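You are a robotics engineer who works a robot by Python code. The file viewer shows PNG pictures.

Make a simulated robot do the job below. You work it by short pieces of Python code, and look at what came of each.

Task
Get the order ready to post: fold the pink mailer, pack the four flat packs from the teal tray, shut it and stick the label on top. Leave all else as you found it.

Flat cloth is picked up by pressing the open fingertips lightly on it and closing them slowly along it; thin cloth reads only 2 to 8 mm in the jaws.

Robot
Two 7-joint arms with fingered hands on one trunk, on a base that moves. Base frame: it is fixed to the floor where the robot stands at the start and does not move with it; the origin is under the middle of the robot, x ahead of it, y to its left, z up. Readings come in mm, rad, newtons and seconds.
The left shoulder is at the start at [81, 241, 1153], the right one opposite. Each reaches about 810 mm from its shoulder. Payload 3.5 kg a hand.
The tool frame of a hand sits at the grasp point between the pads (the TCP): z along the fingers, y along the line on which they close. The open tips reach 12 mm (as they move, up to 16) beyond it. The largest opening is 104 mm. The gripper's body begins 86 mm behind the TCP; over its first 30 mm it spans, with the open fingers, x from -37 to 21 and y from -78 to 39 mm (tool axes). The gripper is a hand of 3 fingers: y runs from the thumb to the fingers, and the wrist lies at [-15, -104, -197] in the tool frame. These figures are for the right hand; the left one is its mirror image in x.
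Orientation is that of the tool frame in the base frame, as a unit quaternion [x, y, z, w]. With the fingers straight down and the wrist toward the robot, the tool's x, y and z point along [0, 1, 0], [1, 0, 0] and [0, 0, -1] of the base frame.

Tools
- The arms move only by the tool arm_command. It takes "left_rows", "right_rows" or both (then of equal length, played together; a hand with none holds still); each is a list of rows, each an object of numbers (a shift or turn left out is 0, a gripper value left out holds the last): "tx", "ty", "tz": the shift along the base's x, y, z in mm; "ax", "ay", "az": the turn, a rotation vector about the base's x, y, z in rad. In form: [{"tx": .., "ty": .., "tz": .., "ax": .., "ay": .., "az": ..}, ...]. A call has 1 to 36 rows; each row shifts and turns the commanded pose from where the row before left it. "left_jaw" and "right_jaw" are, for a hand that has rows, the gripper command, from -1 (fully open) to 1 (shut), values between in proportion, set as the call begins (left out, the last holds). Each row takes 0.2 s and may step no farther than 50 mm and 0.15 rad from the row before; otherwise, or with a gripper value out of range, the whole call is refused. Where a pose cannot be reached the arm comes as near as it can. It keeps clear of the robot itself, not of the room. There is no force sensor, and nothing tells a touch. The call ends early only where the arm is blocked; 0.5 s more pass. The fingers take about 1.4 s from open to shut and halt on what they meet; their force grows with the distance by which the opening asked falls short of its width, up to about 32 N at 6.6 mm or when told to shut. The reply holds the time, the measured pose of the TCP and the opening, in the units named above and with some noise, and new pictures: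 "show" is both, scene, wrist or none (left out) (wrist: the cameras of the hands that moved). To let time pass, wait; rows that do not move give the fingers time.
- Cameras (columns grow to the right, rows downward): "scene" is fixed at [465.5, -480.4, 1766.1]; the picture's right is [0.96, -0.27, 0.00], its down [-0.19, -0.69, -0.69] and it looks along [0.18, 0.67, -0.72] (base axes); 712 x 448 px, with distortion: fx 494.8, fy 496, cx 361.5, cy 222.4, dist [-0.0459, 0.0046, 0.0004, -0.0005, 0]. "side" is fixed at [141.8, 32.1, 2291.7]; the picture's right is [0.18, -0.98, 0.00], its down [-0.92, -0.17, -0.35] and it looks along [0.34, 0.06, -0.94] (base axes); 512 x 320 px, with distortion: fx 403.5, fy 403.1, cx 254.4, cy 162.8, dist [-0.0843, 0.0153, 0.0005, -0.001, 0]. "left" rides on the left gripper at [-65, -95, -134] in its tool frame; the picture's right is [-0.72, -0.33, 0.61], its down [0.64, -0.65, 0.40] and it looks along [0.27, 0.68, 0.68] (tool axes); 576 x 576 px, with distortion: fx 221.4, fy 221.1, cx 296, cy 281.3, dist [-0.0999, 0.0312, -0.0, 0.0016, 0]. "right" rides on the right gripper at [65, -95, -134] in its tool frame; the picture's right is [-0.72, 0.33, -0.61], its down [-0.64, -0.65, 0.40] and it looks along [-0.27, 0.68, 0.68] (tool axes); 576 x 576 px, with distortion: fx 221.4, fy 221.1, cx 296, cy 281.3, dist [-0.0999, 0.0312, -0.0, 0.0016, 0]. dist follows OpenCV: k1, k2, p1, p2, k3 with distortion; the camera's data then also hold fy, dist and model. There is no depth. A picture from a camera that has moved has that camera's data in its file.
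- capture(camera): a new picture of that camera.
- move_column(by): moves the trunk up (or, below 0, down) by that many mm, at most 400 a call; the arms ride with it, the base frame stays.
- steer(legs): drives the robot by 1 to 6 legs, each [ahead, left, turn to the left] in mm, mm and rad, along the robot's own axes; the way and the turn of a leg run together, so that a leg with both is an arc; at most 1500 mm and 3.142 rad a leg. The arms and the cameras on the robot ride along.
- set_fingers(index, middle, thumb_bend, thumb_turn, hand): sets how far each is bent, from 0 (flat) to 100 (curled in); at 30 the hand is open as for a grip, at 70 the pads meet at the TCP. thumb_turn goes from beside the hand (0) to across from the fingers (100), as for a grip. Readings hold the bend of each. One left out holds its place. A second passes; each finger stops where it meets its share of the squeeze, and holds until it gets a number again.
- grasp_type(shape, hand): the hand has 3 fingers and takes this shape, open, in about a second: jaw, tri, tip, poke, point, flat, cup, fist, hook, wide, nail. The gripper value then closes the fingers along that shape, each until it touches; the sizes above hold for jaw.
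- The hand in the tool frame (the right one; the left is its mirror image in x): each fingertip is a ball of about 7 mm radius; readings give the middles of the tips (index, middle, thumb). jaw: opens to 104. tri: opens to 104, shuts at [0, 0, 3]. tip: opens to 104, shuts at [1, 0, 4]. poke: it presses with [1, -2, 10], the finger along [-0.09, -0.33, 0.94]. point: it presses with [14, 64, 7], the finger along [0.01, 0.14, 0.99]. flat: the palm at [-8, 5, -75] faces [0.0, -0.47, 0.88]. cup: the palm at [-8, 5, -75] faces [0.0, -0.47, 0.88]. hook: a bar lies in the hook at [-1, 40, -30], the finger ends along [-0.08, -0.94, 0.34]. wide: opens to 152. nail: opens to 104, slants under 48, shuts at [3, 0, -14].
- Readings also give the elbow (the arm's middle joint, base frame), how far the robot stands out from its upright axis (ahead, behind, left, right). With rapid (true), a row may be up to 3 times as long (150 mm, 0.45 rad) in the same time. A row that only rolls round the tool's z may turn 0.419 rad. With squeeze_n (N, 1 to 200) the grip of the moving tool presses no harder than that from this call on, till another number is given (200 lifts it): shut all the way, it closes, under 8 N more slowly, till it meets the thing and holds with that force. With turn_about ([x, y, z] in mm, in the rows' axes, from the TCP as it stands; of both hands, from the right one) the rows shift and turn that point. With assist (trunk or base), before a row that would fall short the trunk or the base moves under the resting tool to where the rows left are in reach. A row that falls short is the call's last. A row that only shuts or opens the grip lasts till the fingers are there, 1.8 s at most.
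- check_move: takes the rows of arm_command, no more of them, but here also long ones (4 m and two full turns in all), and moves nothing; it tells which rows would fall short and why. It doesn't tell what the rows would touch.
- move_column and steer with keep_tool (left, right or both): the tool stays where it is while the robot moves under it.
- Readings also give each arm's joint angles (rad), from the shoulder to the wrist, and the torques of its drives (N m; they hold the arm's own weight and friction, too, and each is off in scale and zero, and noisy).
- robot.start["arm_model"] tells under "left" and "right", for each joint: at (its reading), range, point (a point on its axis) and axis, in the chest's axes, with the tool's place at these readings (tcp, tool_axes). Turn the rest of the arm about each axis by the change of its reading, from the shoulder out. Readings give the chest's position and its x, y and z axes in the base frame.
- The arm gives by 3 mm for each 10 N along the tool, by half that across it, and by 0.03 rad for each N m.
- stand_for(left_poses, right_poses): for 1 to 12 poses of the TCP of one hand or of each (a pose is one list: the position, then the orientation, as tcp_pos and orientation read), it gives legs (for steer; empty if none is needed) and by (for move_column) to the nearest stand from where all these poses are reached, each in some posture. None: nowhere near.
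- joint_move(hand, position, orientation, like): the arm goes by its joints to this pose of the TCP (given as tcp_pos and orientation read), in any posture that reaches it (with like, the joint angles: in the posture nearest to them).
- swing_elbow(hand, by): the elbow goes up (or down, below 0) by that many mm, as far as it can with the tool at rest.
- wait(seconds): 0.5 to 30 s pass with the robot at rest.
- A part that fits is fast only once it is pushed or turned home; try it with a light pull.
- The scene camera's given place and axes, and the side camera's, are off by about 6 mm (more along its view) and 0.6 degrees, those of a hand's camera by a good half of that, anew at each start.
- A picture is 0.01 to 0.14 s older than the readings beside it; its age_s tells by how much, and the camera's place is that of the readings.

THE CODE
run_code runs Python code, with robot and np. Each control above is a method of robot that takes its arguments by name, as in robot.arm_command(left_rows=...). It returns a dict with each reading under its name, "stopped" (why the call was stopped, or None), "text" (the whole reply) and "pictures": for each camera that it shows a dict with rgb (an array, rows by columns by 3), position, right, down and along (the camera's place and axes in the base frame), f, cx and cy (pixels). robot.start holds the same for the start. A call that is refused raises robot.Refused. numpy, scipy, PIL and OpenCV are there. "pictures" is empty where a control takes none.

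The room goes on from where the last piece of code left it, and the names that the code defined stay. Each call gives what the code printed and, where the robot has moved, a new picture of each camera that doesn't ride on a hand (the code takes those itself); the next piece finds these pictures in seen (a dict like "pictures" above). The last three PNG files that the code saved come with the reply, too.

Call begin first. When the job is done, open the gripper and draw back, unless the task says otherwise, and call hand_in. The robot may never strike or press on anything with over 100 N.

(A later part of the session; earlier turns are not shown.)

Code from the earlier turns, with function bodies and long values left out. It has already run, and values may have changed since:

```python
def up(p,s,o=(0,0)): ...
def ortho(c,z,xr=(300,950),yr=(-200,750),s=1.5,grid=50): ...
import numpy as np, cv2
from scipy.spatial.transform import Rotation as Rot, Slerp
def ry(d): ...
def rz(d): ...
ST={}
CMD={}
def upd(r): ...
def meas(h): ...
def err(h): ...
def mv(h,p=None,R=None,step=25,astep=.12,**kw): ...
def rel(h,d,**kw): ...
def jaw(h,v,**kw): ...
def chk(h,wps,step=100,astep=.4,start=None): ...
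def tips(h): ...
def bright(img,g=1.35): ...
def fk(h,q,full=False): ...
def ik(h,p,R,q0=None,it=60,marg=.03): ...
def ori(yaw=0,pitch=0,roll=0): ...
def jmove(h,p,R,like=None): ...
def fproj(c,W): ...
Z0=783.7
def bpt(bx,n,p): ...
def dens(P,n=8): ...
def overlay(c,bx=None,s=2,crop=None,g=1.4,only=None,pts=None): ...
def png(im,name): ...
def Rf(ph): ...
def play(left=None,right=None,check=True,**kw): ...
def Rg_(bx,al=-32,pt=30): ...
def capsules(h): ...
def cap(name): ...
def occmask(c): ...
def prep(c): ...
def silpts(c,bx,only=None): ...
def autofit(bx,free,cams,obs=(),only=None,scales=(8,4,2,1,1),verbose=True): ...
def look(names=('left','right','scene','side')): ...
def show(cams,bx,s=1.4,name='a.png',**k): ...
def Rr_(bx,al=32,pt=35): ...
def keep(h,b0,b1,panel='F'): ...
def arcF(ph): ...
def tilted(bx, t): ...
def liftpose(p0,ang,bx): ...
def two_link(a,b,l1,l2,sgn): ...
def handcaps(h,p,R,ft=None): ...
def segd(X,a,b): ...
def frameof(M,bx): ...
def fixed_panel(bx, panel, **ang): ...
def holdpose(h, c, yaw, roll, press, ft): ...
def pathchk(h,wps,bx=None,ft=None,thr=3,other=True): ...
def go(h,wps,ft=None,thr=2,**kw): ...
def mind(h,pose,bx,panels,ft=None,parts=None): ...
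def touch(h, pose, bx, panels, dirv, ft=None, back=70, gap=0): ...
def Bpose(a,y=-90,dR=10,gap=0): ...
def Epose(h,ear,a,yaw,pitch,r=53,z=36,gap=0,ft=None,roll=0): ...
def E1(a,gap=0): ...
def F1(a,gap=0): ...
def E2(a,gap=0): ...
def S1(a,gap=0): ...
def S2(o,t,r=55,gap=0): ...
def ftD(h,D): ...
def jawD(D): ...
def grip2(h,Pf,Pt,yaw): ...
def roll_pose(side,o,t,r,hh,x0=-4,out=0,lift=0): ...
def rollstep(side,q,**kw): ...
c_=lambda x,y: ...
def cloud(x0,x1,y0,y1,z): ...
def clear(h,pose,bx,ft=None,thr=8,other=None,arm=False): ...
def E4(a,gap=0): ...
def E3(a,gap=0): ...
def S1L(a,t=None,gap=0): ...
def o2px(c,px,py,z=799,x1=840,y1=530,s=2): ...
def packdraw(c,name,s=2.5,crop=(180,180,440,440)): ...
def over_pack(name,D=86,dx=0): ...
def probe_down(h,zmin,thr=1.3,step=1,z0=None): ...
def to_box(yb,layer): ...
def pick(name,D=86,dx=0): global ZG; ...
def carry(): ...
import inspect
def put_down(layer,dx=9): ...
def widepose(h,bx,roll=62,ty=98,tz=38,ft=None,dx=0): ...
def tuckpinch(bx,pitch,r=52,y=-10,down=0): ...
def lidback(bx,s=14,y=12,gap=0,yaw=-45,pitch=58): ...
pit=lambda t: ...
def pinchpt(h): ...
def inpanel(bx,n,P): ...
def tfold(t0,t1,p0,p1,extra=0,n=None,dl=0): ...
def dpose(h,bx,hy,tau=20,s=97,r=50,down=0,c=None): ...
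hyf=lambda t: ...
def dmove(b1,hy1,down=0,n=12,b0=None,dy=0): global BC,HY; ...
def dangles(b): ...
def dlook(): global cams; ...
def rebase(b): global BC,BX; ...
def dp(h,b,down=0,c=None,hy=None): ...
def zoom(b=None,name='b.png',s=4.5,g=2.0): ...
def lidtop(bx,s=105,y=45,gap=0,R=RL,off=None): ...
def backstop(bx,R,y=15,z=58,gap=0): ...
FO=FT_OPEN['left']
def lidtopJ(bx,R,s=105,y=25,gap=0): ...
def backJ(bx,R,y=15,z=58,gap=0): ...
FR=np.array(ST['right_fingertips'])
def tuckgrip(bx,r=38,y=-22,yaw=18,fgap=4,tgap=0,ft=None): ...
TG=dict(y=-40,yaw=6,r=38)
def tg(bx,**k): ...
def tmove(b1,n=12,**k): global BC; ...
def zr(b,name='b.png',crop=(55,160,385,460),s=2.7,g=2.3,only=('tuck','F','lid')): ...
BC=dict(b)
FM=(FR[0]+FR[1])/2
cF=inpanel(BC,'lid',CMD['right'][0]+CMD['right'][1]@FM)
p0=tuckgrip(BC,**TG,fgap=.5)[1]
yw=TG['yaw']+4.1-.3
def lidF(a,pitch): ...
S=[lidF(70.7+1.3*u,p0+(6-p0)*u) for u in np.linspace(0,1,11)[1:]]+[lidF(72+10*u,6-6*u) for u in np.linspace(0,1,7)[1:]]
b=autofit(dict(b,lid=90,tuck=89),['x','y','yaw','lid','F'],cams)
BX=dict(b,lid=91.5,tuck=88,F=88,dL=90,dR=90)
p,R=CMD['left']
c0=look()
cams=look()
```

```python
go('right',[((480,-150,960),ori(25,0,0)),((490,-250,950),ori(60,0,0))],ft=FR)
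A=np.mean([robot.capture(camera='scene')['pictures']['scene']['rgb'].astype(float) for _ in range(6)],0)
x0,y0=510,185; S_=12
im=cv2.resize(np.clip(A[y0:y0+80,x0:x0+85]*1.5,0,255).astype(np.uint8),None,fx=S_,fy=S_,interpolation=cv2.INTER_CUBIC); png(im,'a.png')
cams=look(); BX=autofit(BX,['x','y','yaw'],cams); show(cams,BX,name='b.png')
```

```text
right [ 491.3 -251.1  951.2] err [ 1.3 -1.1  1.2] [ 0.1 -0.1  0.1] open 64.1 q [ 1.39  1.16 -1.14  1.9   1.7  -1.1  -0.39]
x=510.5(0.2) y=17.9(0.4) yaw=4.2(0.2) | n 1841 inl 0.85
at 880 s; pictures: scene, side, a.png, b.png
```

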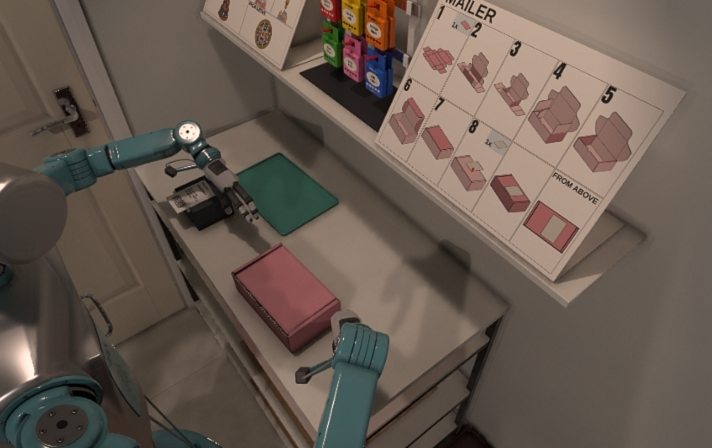

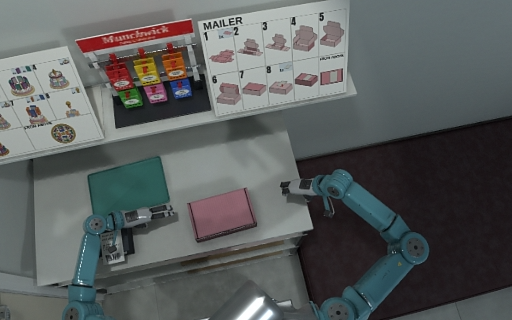

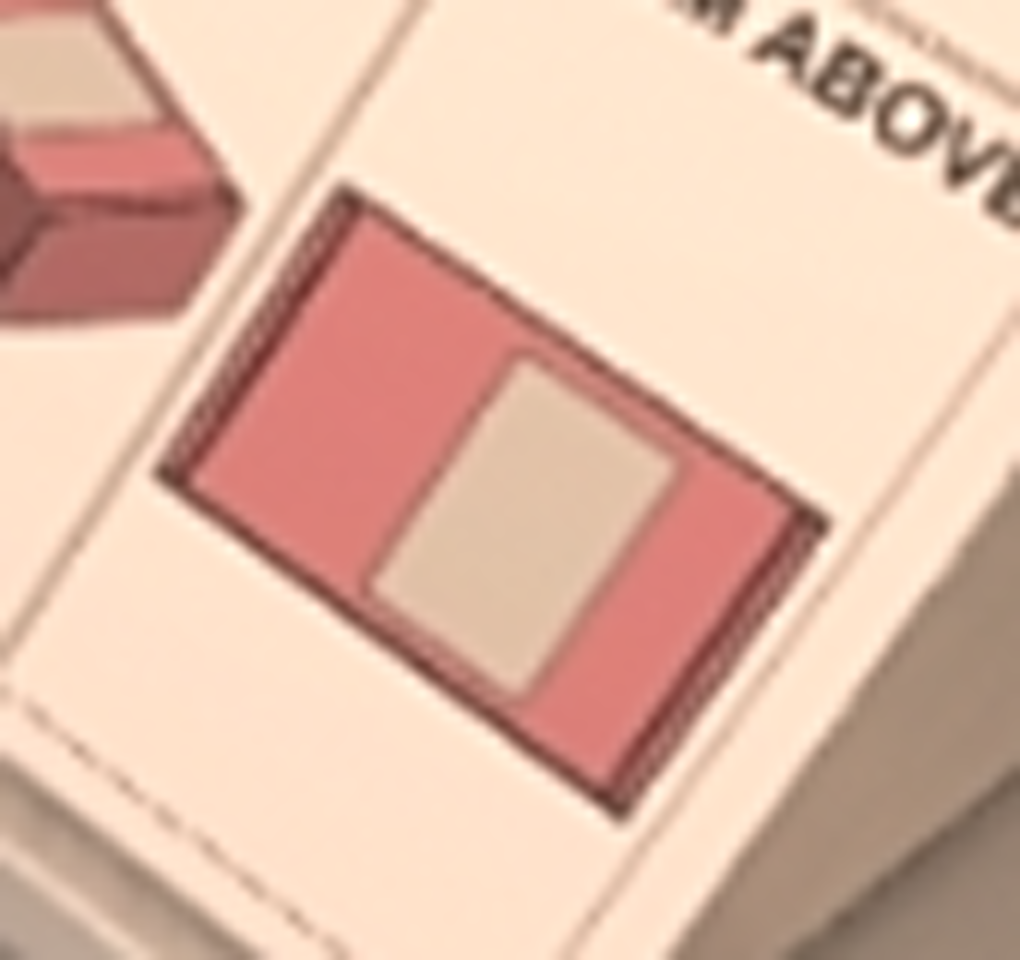

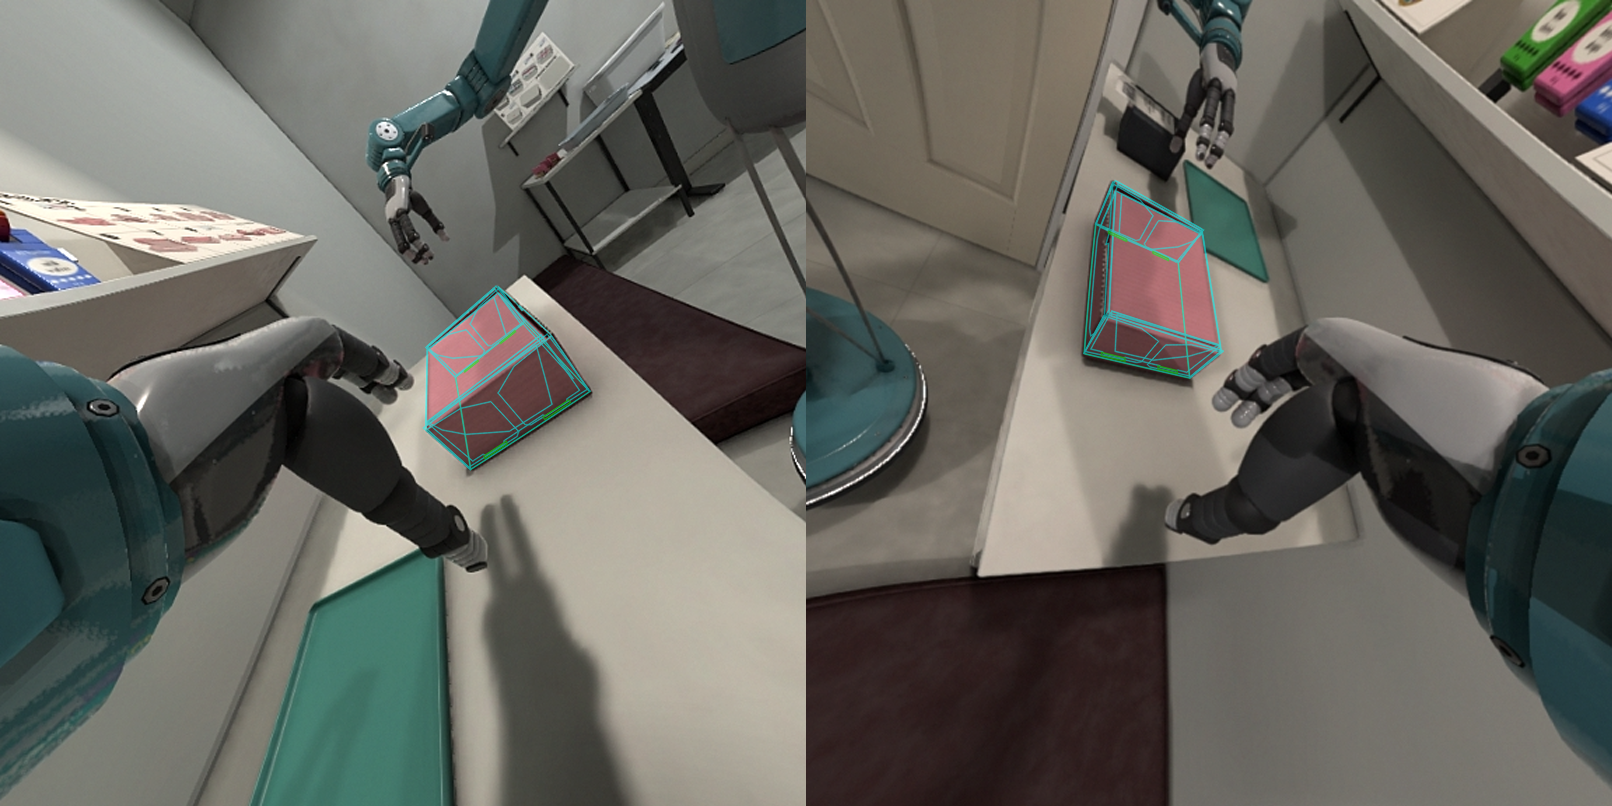

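```python
src=np.float32([(340,183),(829,524),(623,824),(156,474)]); dst=np.float32([(72,113.3),(72,-113.3),(-72,-113.3),(-72,113.3)])
Hm=cv2.getPerspectiveTransform(src,dst); Lb=cv2.perspectiveTransform(np.float32([[(522,349),(684,460),(524,704),(362,586)]]),Hm)[0]; print(Lb,Lb.mean(0))
go('left',[((500,300,960),ori(-45,20)),((450,440,985),ori(-20,20))],ft=FO,jaw=jawD(50))
cl=cap('left'); png(overlay(cl,None,1.8,g=1.4),'a.png'); png(ortho(cl,856.6,(380,570),(340,500),s=5,grid=20),'b.png'); print(cl['position'])
```

```text
[[ 59.2  17.7]
 [ 60.  -56.5]
 [-57.  -57.7]
 [-57.8  19.3]] [  1.1 -19.3]
left [449.6 440.2 984.6] err [-0.4  0.2 -0.4] [-0.1 -0.2 -0. ] open 36.2 q [ 0.93  1.93 -1.04  2.06  2.21 -0.28 -0.6 ]
[ 297.5  427.  1079.7]
at 883 s; pictures: scene, side, a.png, b.png
```

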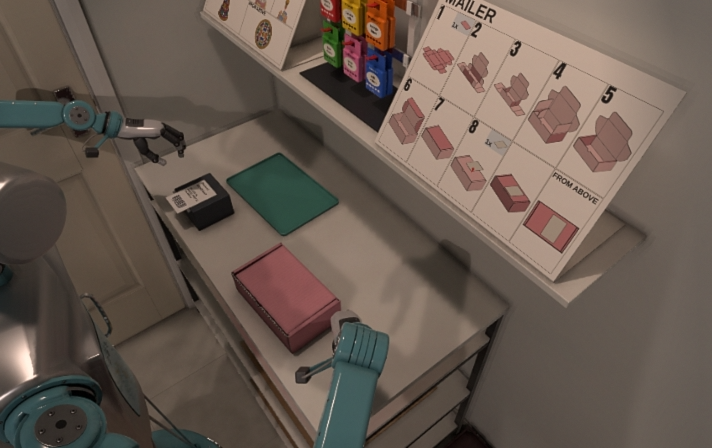

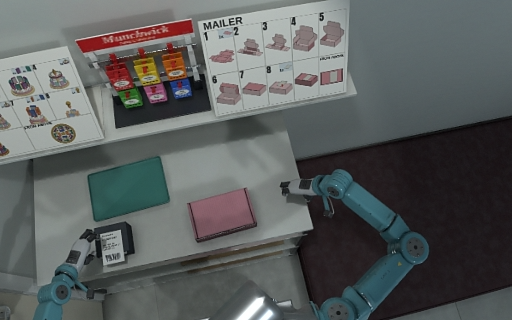

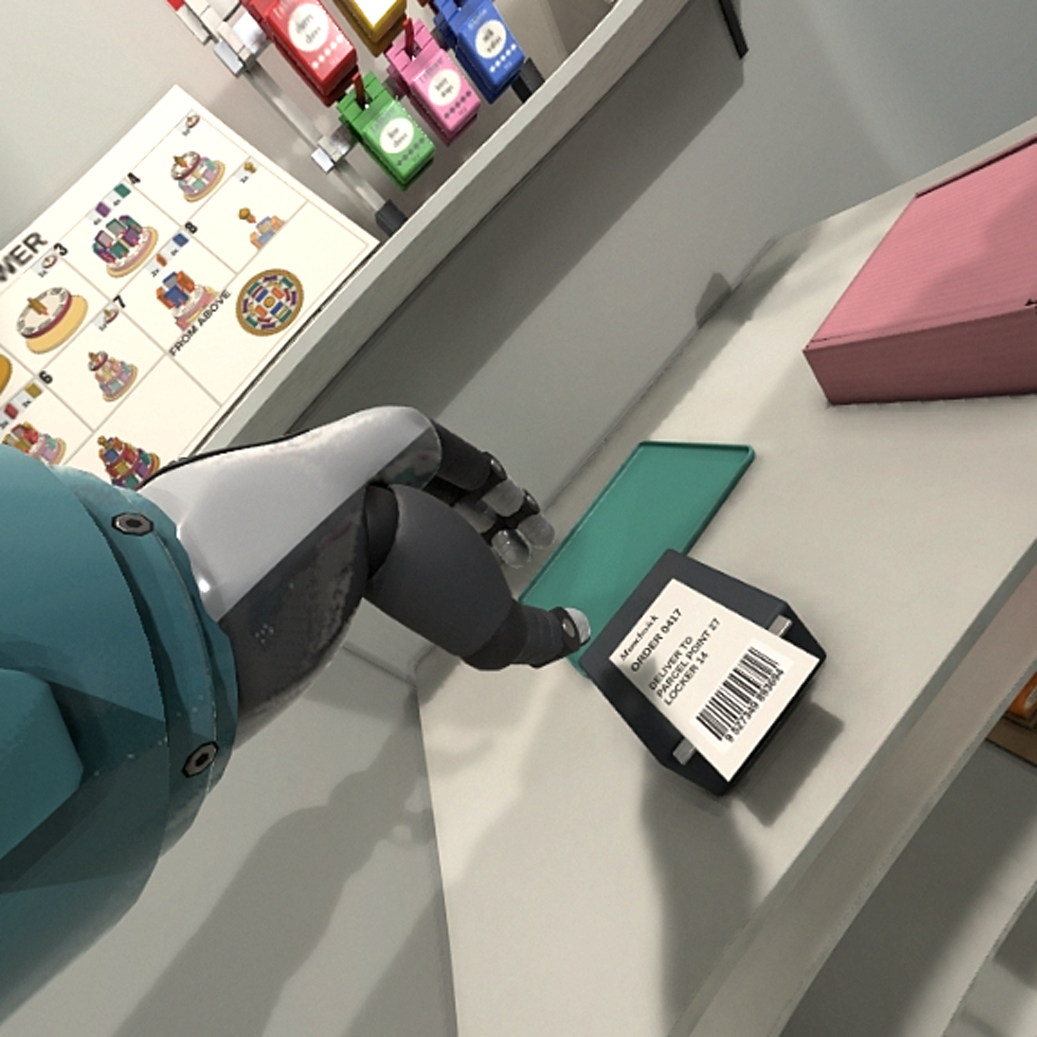

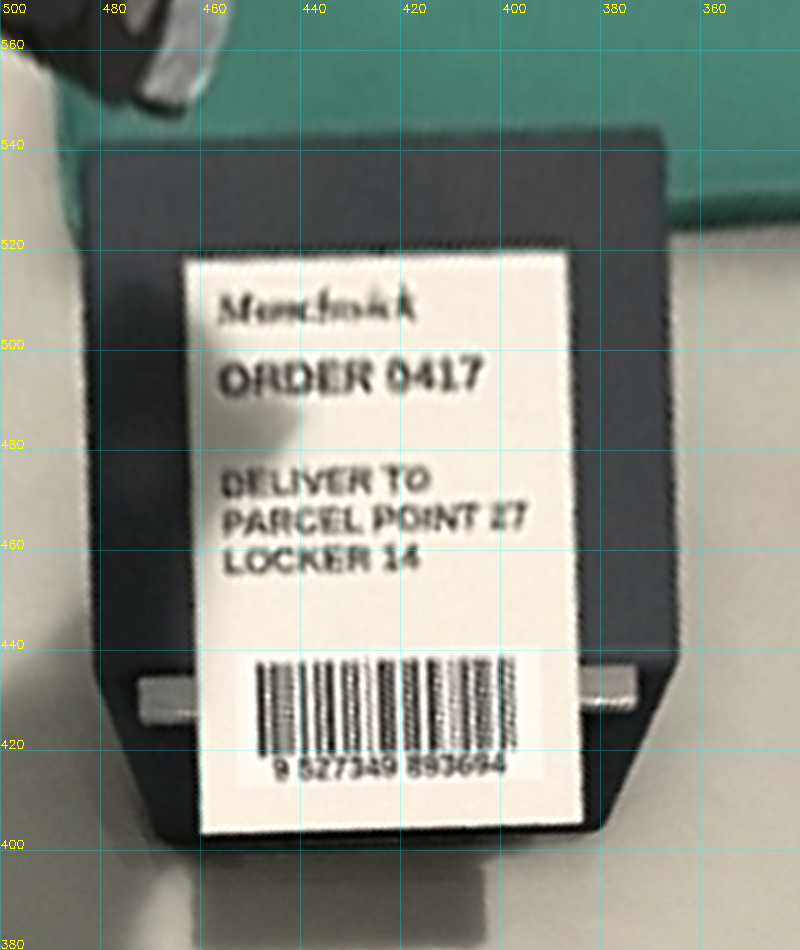

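```python
LZ=856.6; LYAW=1.5; LC=np.array([461.9,423.2,LZ]); c_top=cl
def labT(c,yaw,tilt=0):
    M=np.eye(4); M[:3,:3]=rz(yaw)@ry(tilt); M[:3,3]=c; return M   # tilt>0: far end down
def TT(po): M=np.eye(4); M[:3,:3]=po[1]; M[:3,3]=po[0]; return M
L0=labT(LC,LYAW)
def lgrasp(yaw,pitch,depth=11):
    R=ori(yaw,pitch); return ((L0@[-57.5+depth,0,0,1])[:3]-R@np.array([0,0,3.3]),R)
def lplace(G,tilt,gap=0,dx=1,dy=-19.3):
    far=bpt(BX,'lid',(140+69.5-(dx+57.5),dy,-2.3-gap)); M=labT((0,0,0),BX['yaw'],tilt); M[:3,3]=far-M[:3,:3]@[57.5,0,0]
    T_=M@G; return (T_[:3,3],T_[:3,:3])
for yaw,pitch in[(0,88),(-15,88),(-25,88),(-35,88),(-25,75)]:
    g=lgrasp(yaw,pitch); G=np.linalg.inv(L0)@TT(g); q,e=ik('left',*g,q0=[.3,.5,-.5,1.5,0,-.8,0]); pts=fk('left',q,True)[2]
    print(yaw,pitch,g[0],round(e,3),q.round(1),'elbow',pts[3].round(),'wrist',pts[5].round())
    for tilt in(10,16):
        po=lplace(G,tilt); q2,e=ik('left',*po,q0=q); pts=fk('left',q2,True)[2]; print('    ',tilt,po[0],round(e,3),q2.round(1),pts[5].round(),clear('left',po,BX,ftD('left',14),thr=10))
print(ST['text'][-900:] if 'text' in ST else '')
```

```text
0 88 [412.1 422.  856.7] 0.0 [-0.3  0.2  0.4  1.5 -0.   1.   0.5] elbow [-16. 324. 878.] wrist [211. 437. 759.]
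     10 [464.2  -4.8 874.9] 0.001 [-0.2 -0.4 -0.4  1.6  0.1  0.8 -0.7] [249.   0. 814.] th1/F:-7 th1/lid:-2 th1/tuck:-1 thT/lid:5 thT/tuck:10
     16 [466.7  -4.6 885.8] 0.0 [-0.2 -0.4 -0.5  1.7  0.3  0.6 -0.9] [246.  -0. 847.] th1/F:7
-15 88 [412.2 422.8 856.7] 0.0 [-0.3  0.6  0.1  1.4  0.2  1.2  0.5] elbow [  2. 410. 913.] wrist [222. 489. 759.]
     10 [464.3  -3.9 874.8] 0.0 [-0.2 -0.2 -0.4  1.7 -0.1  0.6 -0.2] [257.  53. 812.] th1/F:-7 th1/lid:-2 th1/tuck:-1 thT/lid:5 thT/tuck:10
     16 [466.8  -3.7 885.8] 0.001 [-0.2 -0.3 -0.4  1.8 -0.1  0.4 -0.2] [254.  52. 844.] th1/F:7
-25 88 [412.4 423.4 856.7] 0.0 [-0.2  0.8 -0.1  1.2  0.3  1.4  0.5] elbow [ 33. 449. 937.] wrist [237. 522. 759.]
     10 [464.4  -3.4 874.8] 0.001 [-0.1 -0.  -0.5  1.7  0.1  0.5 -0.2] [270.  86. 809.] th1/F:-6 th1/lid:-3 th1/tuck:-2 thT/lid:5
     16 [467.   -3.2 885.7] 0.0 [-0.1 -0.1 -0.5  1.8  0.1  0.3 -0.2] [267.  86. 840.] th1/F:7
-35 88 [412.7 423.9 856.7] 0.0 [-0.   0.9 -0.3  1.   0.4  1.6  0.6] elbow [ 72. 468. 952.] wrist [257. 551. 759.]
     10 [464.7  -2.8 874.7] 0.0 [ 0.   0.2 -0.6  1.7  0.3  0.5 -0.1] [289. 116. 805.] th1/lid:-3 th1/F:-3 th1/tuck:-2 thT/lid:4
     16 [467.2  -2.7 885.6] 0.0 [-0.   0.2 -0.6  1.8  0.3  0.4 -0.1] [285. 116. 834.] th1/F:7 th1/lid:10
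-25 75 [412.5 423.3 857.5] 0.0 [-0.4  0.9  0.   1.5  0.4  1.1  0.5] elbow [  8. 480. 981.] wrist [222. 529. 808.]
     10 [464.7  -3.4 875.5] 0.0 [-0.2 -0.1 -0.5  1.9  0.2  0.1 -0.3] [263.  93. 859.] th1/F:-0 th1/lid:3 th1/tuck:4 thT/lid:8
     16 [467.3  -3.2 886.4] 0.0 [-0.2 -0.1 -0.4  2.   0.2 -0.1 -0.3] [265.  93. 890.]
at 883 s; pictures: none, as the robot has not moved
```

```python
cs=cap('side'); 
try:
    print(up(cs,[(37,285),(34,160)],781.5))
except Exception as e: print(e)
g=lgrasp(-28,80); pre=(g[0]-g[1][:,2]*42,g[1])
wp=[((400,440,950),ori(-26,48)),((372,443,890),ori(-28,72)),pre]
print('\n'.join(pathchk('left',wp,ft=ftD('left',44),thr=0))); chk('left',wp+[g]);
png(cv2.resize(np.ascontiguousarray(bright(cs['rgb'],1.4)[130:320,0:220]),None,fx=5,fy=5,interpolation=cv2.INTER_CUBIC),'a.png')
```

```text
float() argument must be a string or a real number, not 'dict'

left left hand would fall short: row 5, 6 (row 5: joint 2, 3, 5 at its end (1 is at the shoulder); short by 27.0 mm and 0.157 rad; another posture of the arm reaches the last pose; with assist the robot looks for a place from which the rows are in reach)
left fingertips at the last pose, as now bent (base frame): [[232.0, 540.0, 880.0], [234.0, 557.0, 881.0], [223.0, 547.0, 832.0]]
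at 883 s; pictures: scene, side, a.png
```

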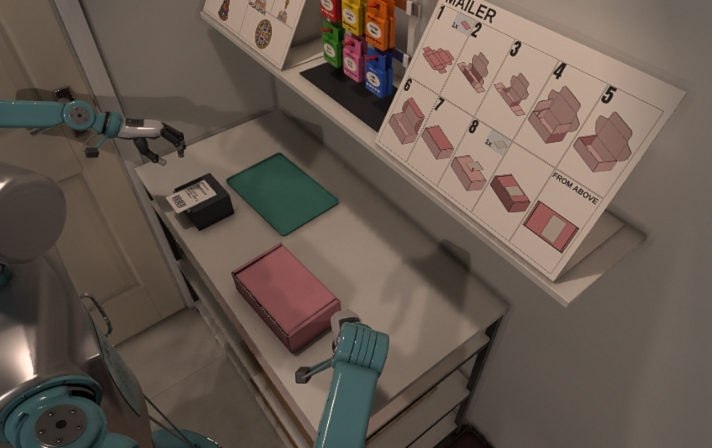

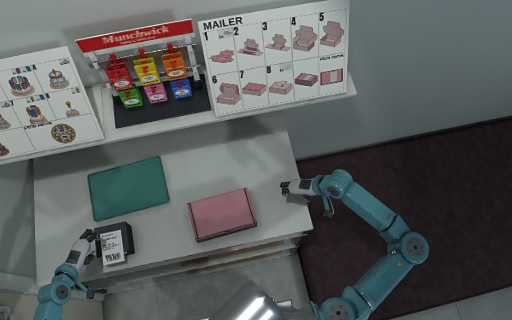

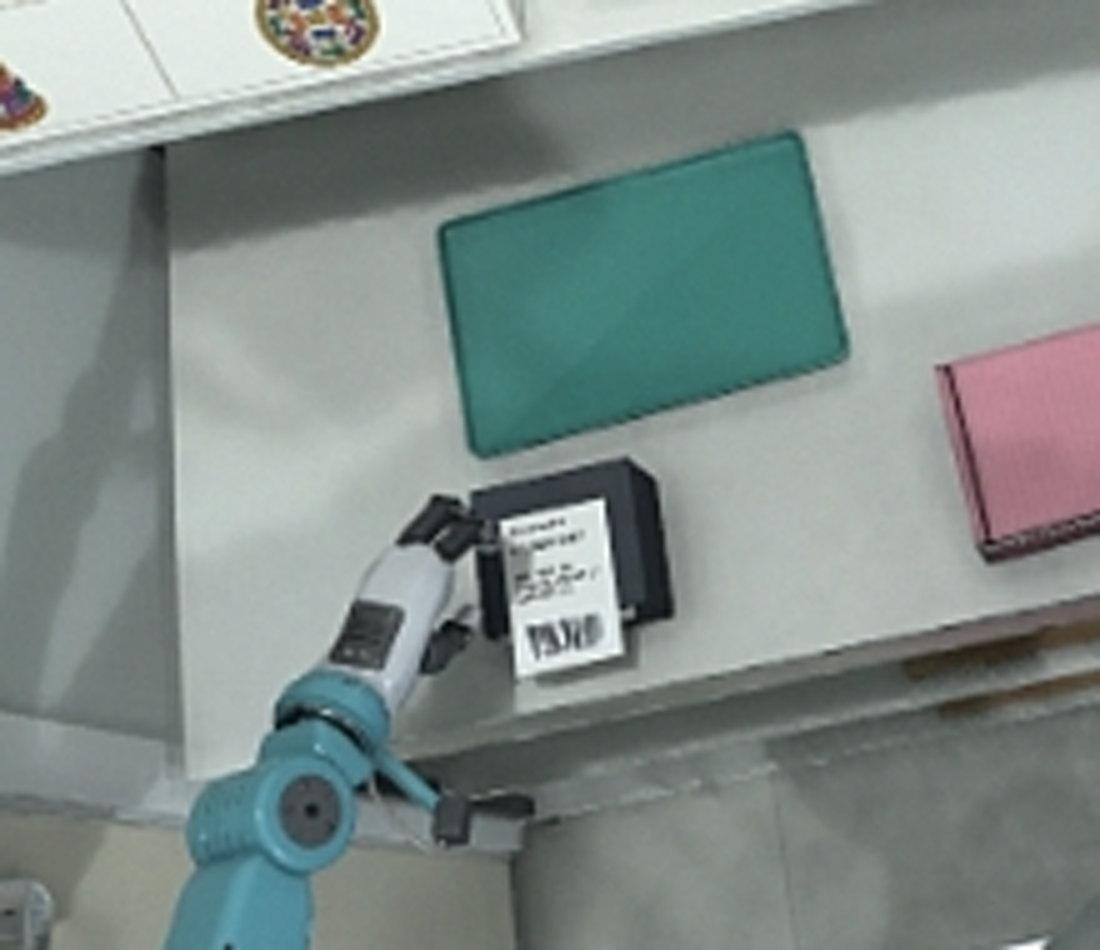

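```python
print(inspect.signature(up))
png(ortho(cs,781.5,(200,950),(250,850),s=1.2,grid=50),'a.png')
tgt=(np.array([372,415,945.]),ori(-28,72)); q1,e=ik('left',*tgt,q0=[-.3,.9,-.1,1.6,.4,1.1,.5]); q0=np.array(ST['left_joint angles']); print(q0,q1,e)
for u in np.linspace(0,1,11):
    P_,Rt,pts,axs=fk('left',q0+(q1-q0)*u,True); print(P_.round(),pts[3].round(),pts[5].round(),clear('left',(P_,Rt),BX,ftD('left',50),thr=30))
```

```text
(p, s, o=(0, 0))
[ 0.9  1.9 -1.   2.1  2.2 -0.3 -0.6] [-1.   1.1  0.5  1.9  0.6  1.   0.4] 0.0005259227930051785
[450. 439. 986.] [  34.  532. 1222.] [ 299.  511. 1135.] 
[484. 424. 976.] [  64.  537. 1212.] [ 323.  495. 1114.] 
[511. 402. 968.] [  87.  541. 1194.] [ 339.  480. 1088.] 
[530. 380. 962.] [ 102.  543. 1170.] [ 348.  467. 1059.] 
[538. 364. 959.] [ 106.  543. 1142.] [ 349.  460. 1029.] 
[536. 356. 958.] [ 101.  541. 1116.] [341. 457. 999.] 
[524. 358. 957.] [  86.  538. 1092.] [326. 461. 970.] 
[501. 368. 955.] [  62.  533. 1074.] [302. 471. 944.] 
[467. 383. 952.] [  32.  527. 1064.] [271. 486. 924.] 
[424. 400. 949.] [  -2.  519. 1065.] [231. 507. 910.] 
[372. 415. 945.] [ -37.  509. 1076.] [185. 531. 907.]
at 883 s; pictures: a.png
```

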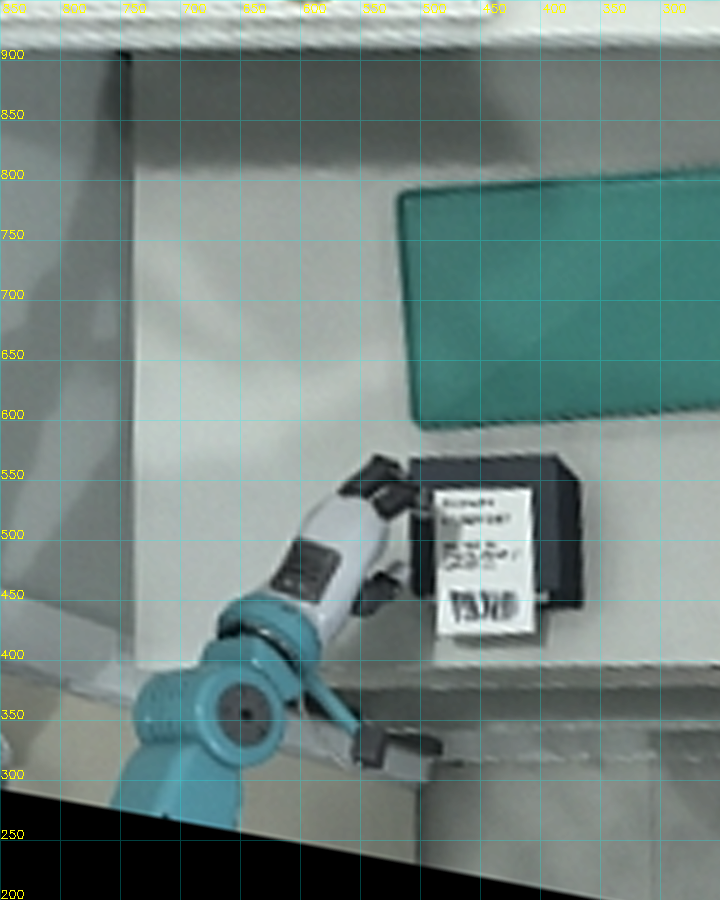

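```python
tgt=(np.array([395,415,945.]),ori(-28,72))
for s in([-.3,.9,-.1,1.6,.4,1.1,.5],[0,.6,-.5,1.7,.9,.9,.9],[0,.5,-.2,1.8,.3,.8,.9]):
    q1,e=ik('left',*tgt,q0=s); print(q1.round(2),e,fk('left',q1,True)[2][3].round())
q1,e=ik('left',*tgt,q0=[0,.6,-.5,1.7,.9,.9,.9])
bad=[clear('left',fk('left',q0+(q1-q0)*u),BX,ftD('left',50),thr=20) for u in np.linspace(0,1,15)]; print(bad)
if not any(bad):
    jmove('left',*tgt,like=q1)
    wp=[((372,440,900),ori(-28,76)),pre]
    chk('left',wp+[g])
    go('left',wp,ft=ftD('left',44),thr=0,jaw=jawD(44))
    cl=cap('left'); png(overlay(cl,None,1.8,g=1.6),'a.png')
```

```text
[-0.9  1.1  0.4  1.8  0.6  1.   0.5] 0.0005164354005078623 [ -22.  512. 1065.]
[-1.1  1.2  0.5  1.8  0.8  1.1  0.3] 0.0002935489777207513 [   3.  528. 1097.]
[-0.7  0.9  0.5  1.8  0.3  0.9  0.7] 3.802374879637222e-05 [ -44.  482. 1018.]
['', '', '', '', '', '', '', '', '', '', '', '', '', '', '']
Traceback (most recent call last):
  File "code162", line 7, in <module>
    jmove('left',*tgt,like=q1)
    ~~~~~^^^^^^^^^^^^^^^^^^^^^
Refused: it found no way there; nothing moved
at 883 s; pictures: scene, side
```

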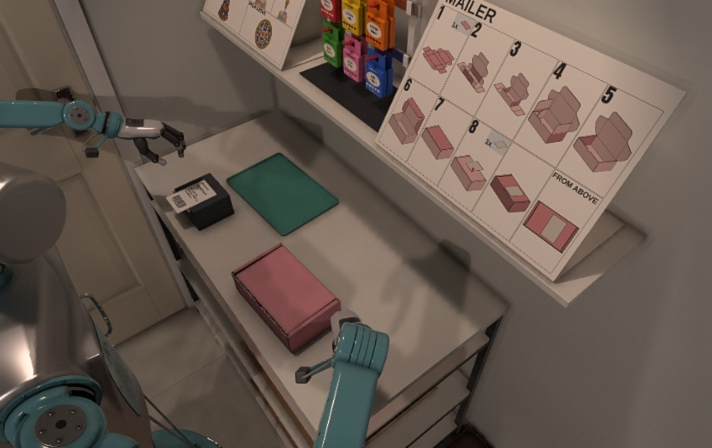

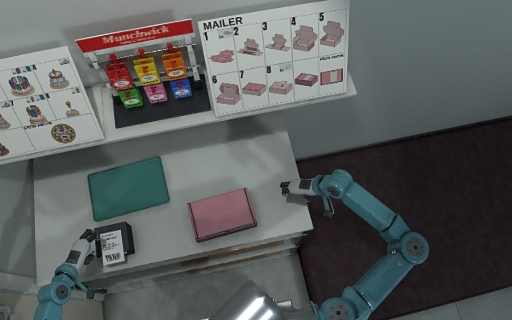

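```python
done=False
for tgt,s in[((np.array([470,380,965.]),ori(-25,62)),[-.1,.7,0,1.8,.3,.5,.5]),((np.array([500,330,980.]),ori(-25,55)),[0,.6,0,1.9,.3,.3,.5])]:
    q1,e=ik('left',*tgt,q0=s); print(q1.round(2),e)
    bad=[clear('left',fk('left',q0+(q1-q0)*u),BX,ftD('left',50),thr=25) for u in np.linspace(0,1,15)]
    if any(bad): print(bad); continue
    try: jmove('left',*tgt,like=q1); done=True; break
    except robot.Refused as ex: print(ex)
if done:
    wp=[((400,420,930),ori(-27,70)),((372,440,895),ori(-28,76)),pre]
    chk('left',wp+[g]); print('\n'.join(pathchk('left',wp,ft=ftD('left',44),thr=0)))
```

```text
[-0.6  1.1  0.4  2.   0.4  0.4  0.7] 0.0005739381592775549
left err [ 0.8 -0.7  1.7] [-0.2 -0.3  0. ] [-0.581, 1.045, 0.417, 1.986, 0.393, 0.445, 0.66]
left every row is in reach
left fingertips at the last pose, as now bent (base frame): [[231.0, 540.0, 880.0], [233.0, 557.0, 881.0], [222.0, 547.0, 832.0]]
at 886 s; pictures: scene, side
```

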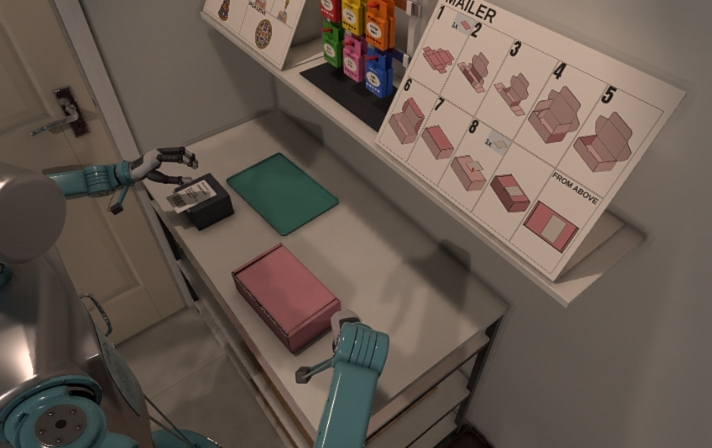

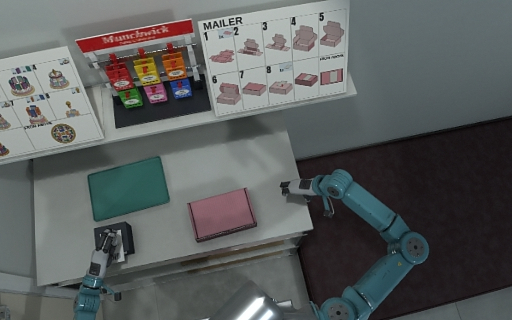

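```python
go('left',wp,ft=ftD('left',44),thr=0,jaw=jawD(44))
cl=cap('left')
Lc=np.array([(57.5,38.3,0),(57.5,-38.3,0),(-57.5,-38.3,0),(-57.5,38.3,0)])
def labpts(M): return Lc@M[:3,:3].T+M[:3,3]
png(np.hstack([overlay(cl,None,3.5,(200,180,440,420),g=1.6),overlay(cl,None,3.5,(200,180,440,420),g=1.6,pts=dens(labpts(L0),6))]),'a.png'); print(cl['position'],tips('left'))
```

```text
left [375.  441.9 864.1] err [-1.  -1.  -0.4] [ 0.3 -0.1  0.1] open 31.1 q [-0.4   0.81  0.15  1.35  0.24  1.32  0.67]
[212.4 454.9 792.6] [[379.6 432.7 884.1]
 [386.8 447.6 885. ]
 [375.2 443.  840.7]]
at 888 s; pictures: scene, side, a.png
```

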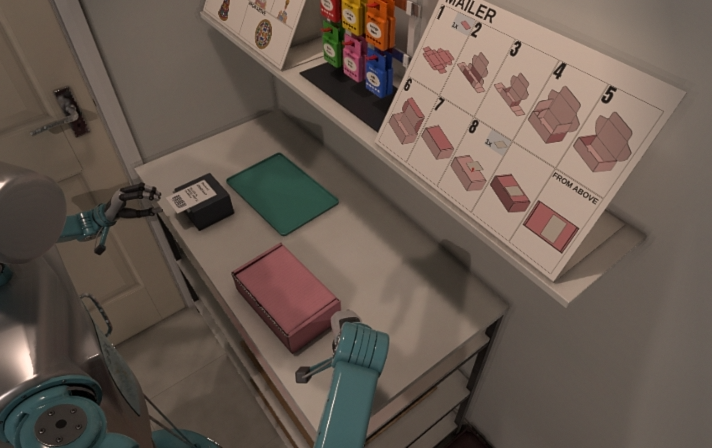

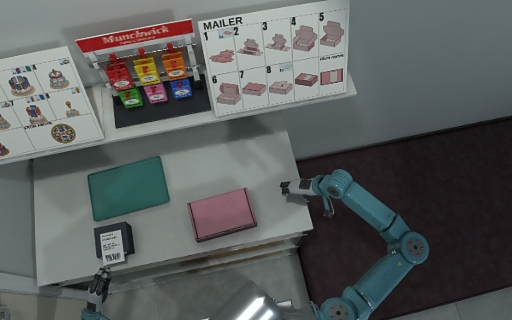

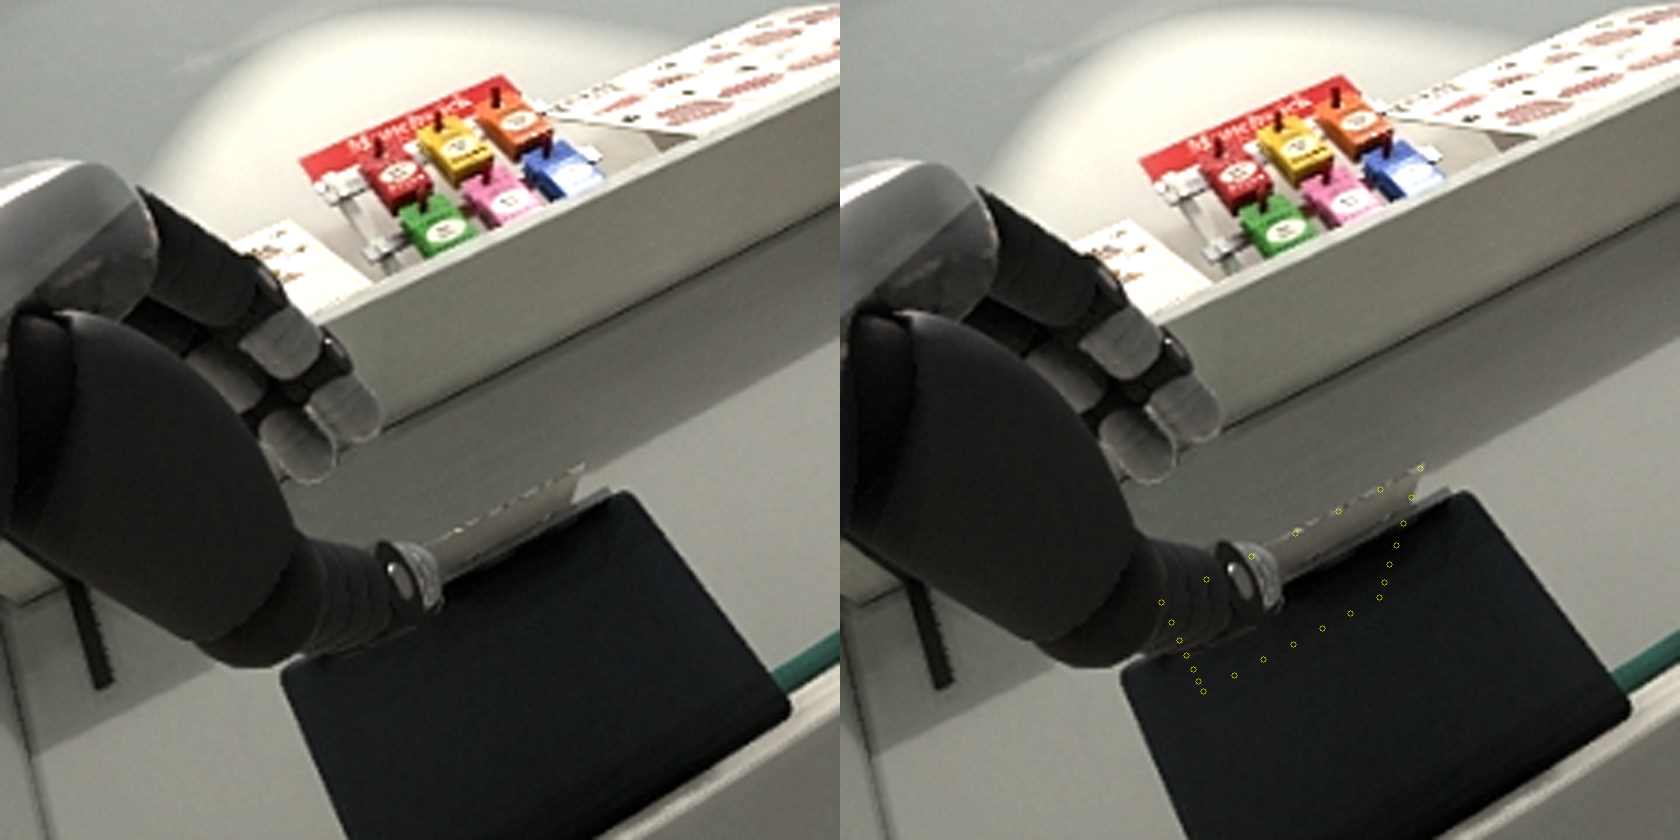

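```python
e=err('left')[0]
mv('left',g[0]-e+(0,0,.6),g[1],step=8)
upd(robot.wait(seconds=.5)); print(tips('left'))
c1=cap('left')
jaw('left',1,squeeze_n=8); upd(robot.wait(seconds=.5)); print(ST['left_fingertips'],ST['left_opening'],tips('left'))
c2=cap('left'); G=np.linalg.inv(L0)@TT(meas('left'))
png(np.hstack([overlay(c,None,3.5,(200,180,440,420),g=1.6) for c in(c1,c2)]),'a.png')
```

```text
left [413.  424.5 857.8] err [-0.5 -0.1 -0.3] [ 0.2 -0.   0.1] open 31.1 q [-0.26  0.79  0.07  1.32  0.21  1.25  0.66]
[[417.5 415.4 877.7]
 [424.7 430.3 878.6]
 [413.  425.6 834.3]]
left [413.  424.6 858. ] err [-0.5  0.  -0.1] [ 0.1 -0.2  0.1] open 0.0 q [-0.26  0.79  0.07  1.32  0.21  1.25  0.66]
[[-5.6, 3.2, 3.7], [9.7, 3.7, 3.8], [0.2, -7.3, 3.5]] 0.0 [[414.2 417.7 860.7]
 [421.6 431.2 861.2]
 [415.2 423.8 850.4]]
at 893 s; pictures: scene, side, a.png
```

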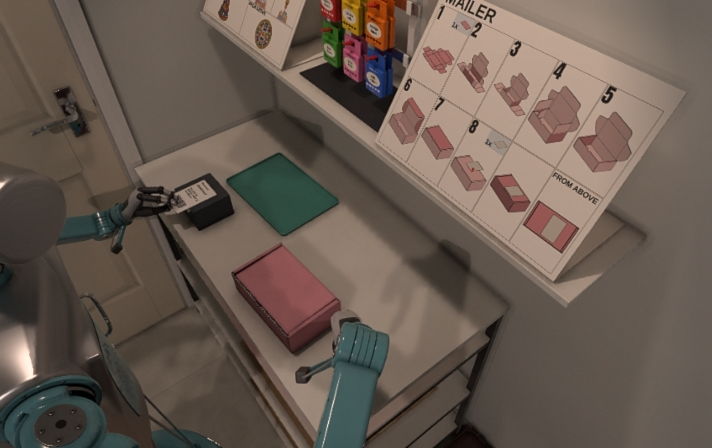

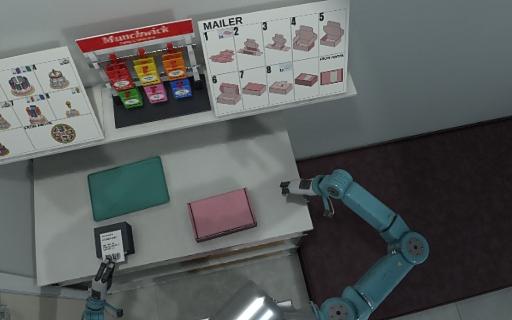

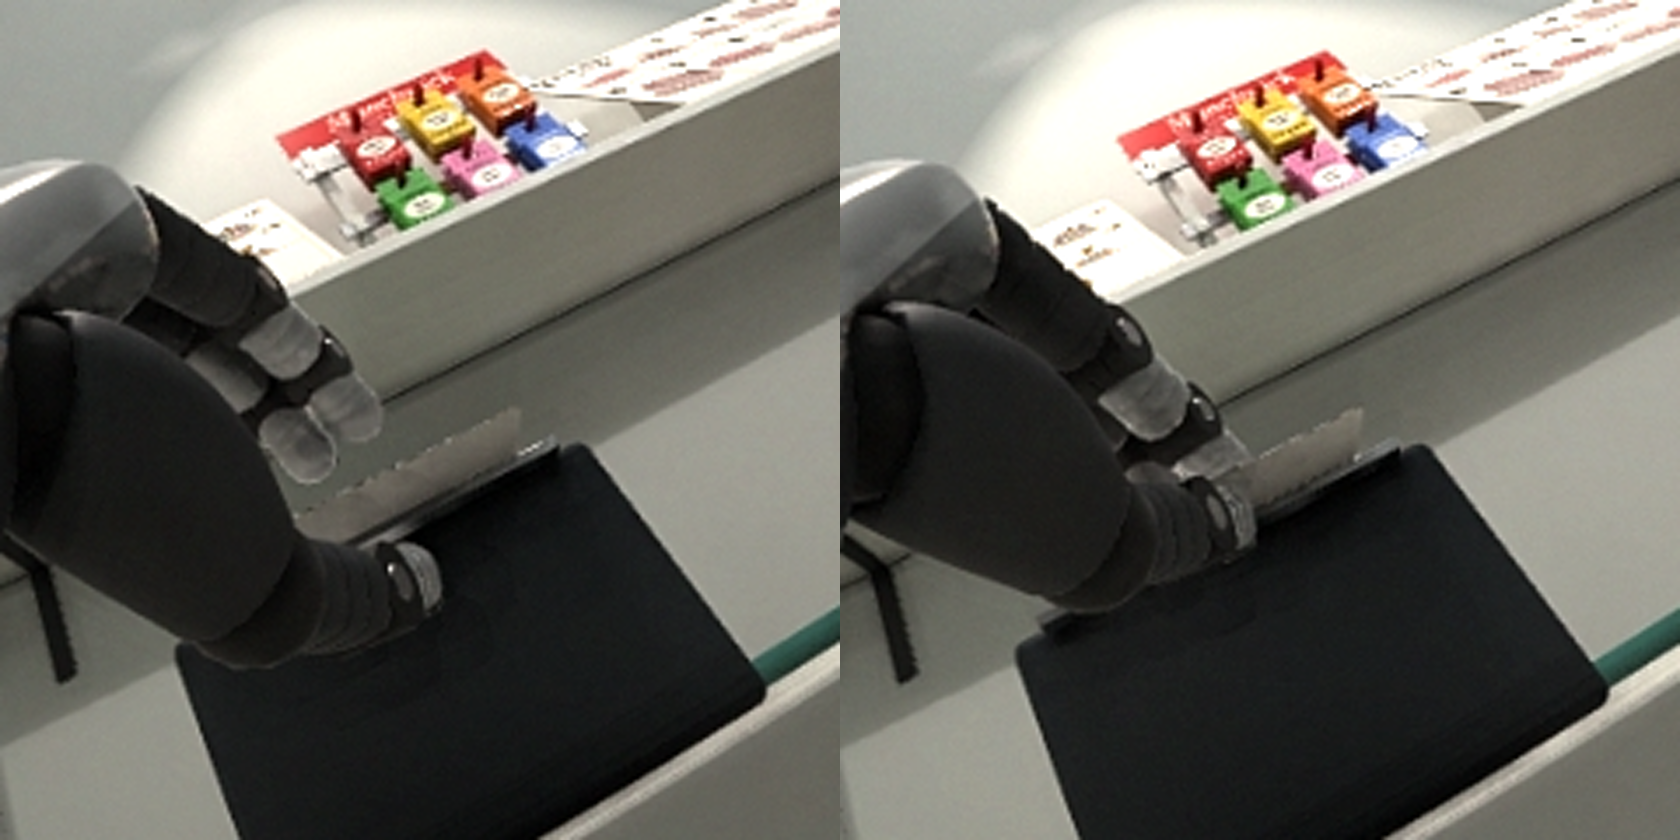

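```python
go('right',[((500,-50,960),ori(70,10)),((510,170,915),ori(85,35))],ft=FR)
def lview(name='a.png',M=None):
    global cams
    cams=look(); cr,cs_=cams[1],cams[2]; u=fproj(cr,np.array([meas('left')[0]+(45,0,-10)]))[0].astype(int); x0=int(np.clip(u[0]-90,0,396)); y0=int(np.clip(u[1]-90,0,396))
    v=fproj(cs_,np.array([meas('left')[0]+(45,0,-10)]))[0].astype(int); pts=None if M is None else dens(labpts(M),4)
    png(np.hstack([overlay(cr,None,4,(x0,y0,x0+180,y0+180),g=1.5,pts=pts),overlay(cs_,None,8,(v[0]-45,v[1]-45,v[0]+45,v[1]+45),g=1.5,pts=pts),overlay(cams[0],None,3,(220,190,400,430),g=1.6,pts=pts)]),name)
lview('b.png',L0)
rel('left',(0,0,8),step=1.5); lview('a.png'); print(ST['left_fingertips'])
```

```text
right [511.5 168.7 914.5] err [ 1.5 -1.3 -0.5] [-0. -0. -0.] open 64.0 q [ 1.16  0.13 -1.13  1.31  1.72 -0.66 -0.85]
left [413.7 423.7 866.2] err [ 0.2 -0.9  0.1] [ 0.3 -0.1  0.1] open 0.0 q [-0.29  0.8   0.09  1.36  0.22  1.22  0.66]
[[-6.3, 4.3, 3.9], [10.8, 3.8, 4.8], [-1.2, -7.7, 2.7]]
at 899 s; pictures: scene, side, b.png, a.png
```

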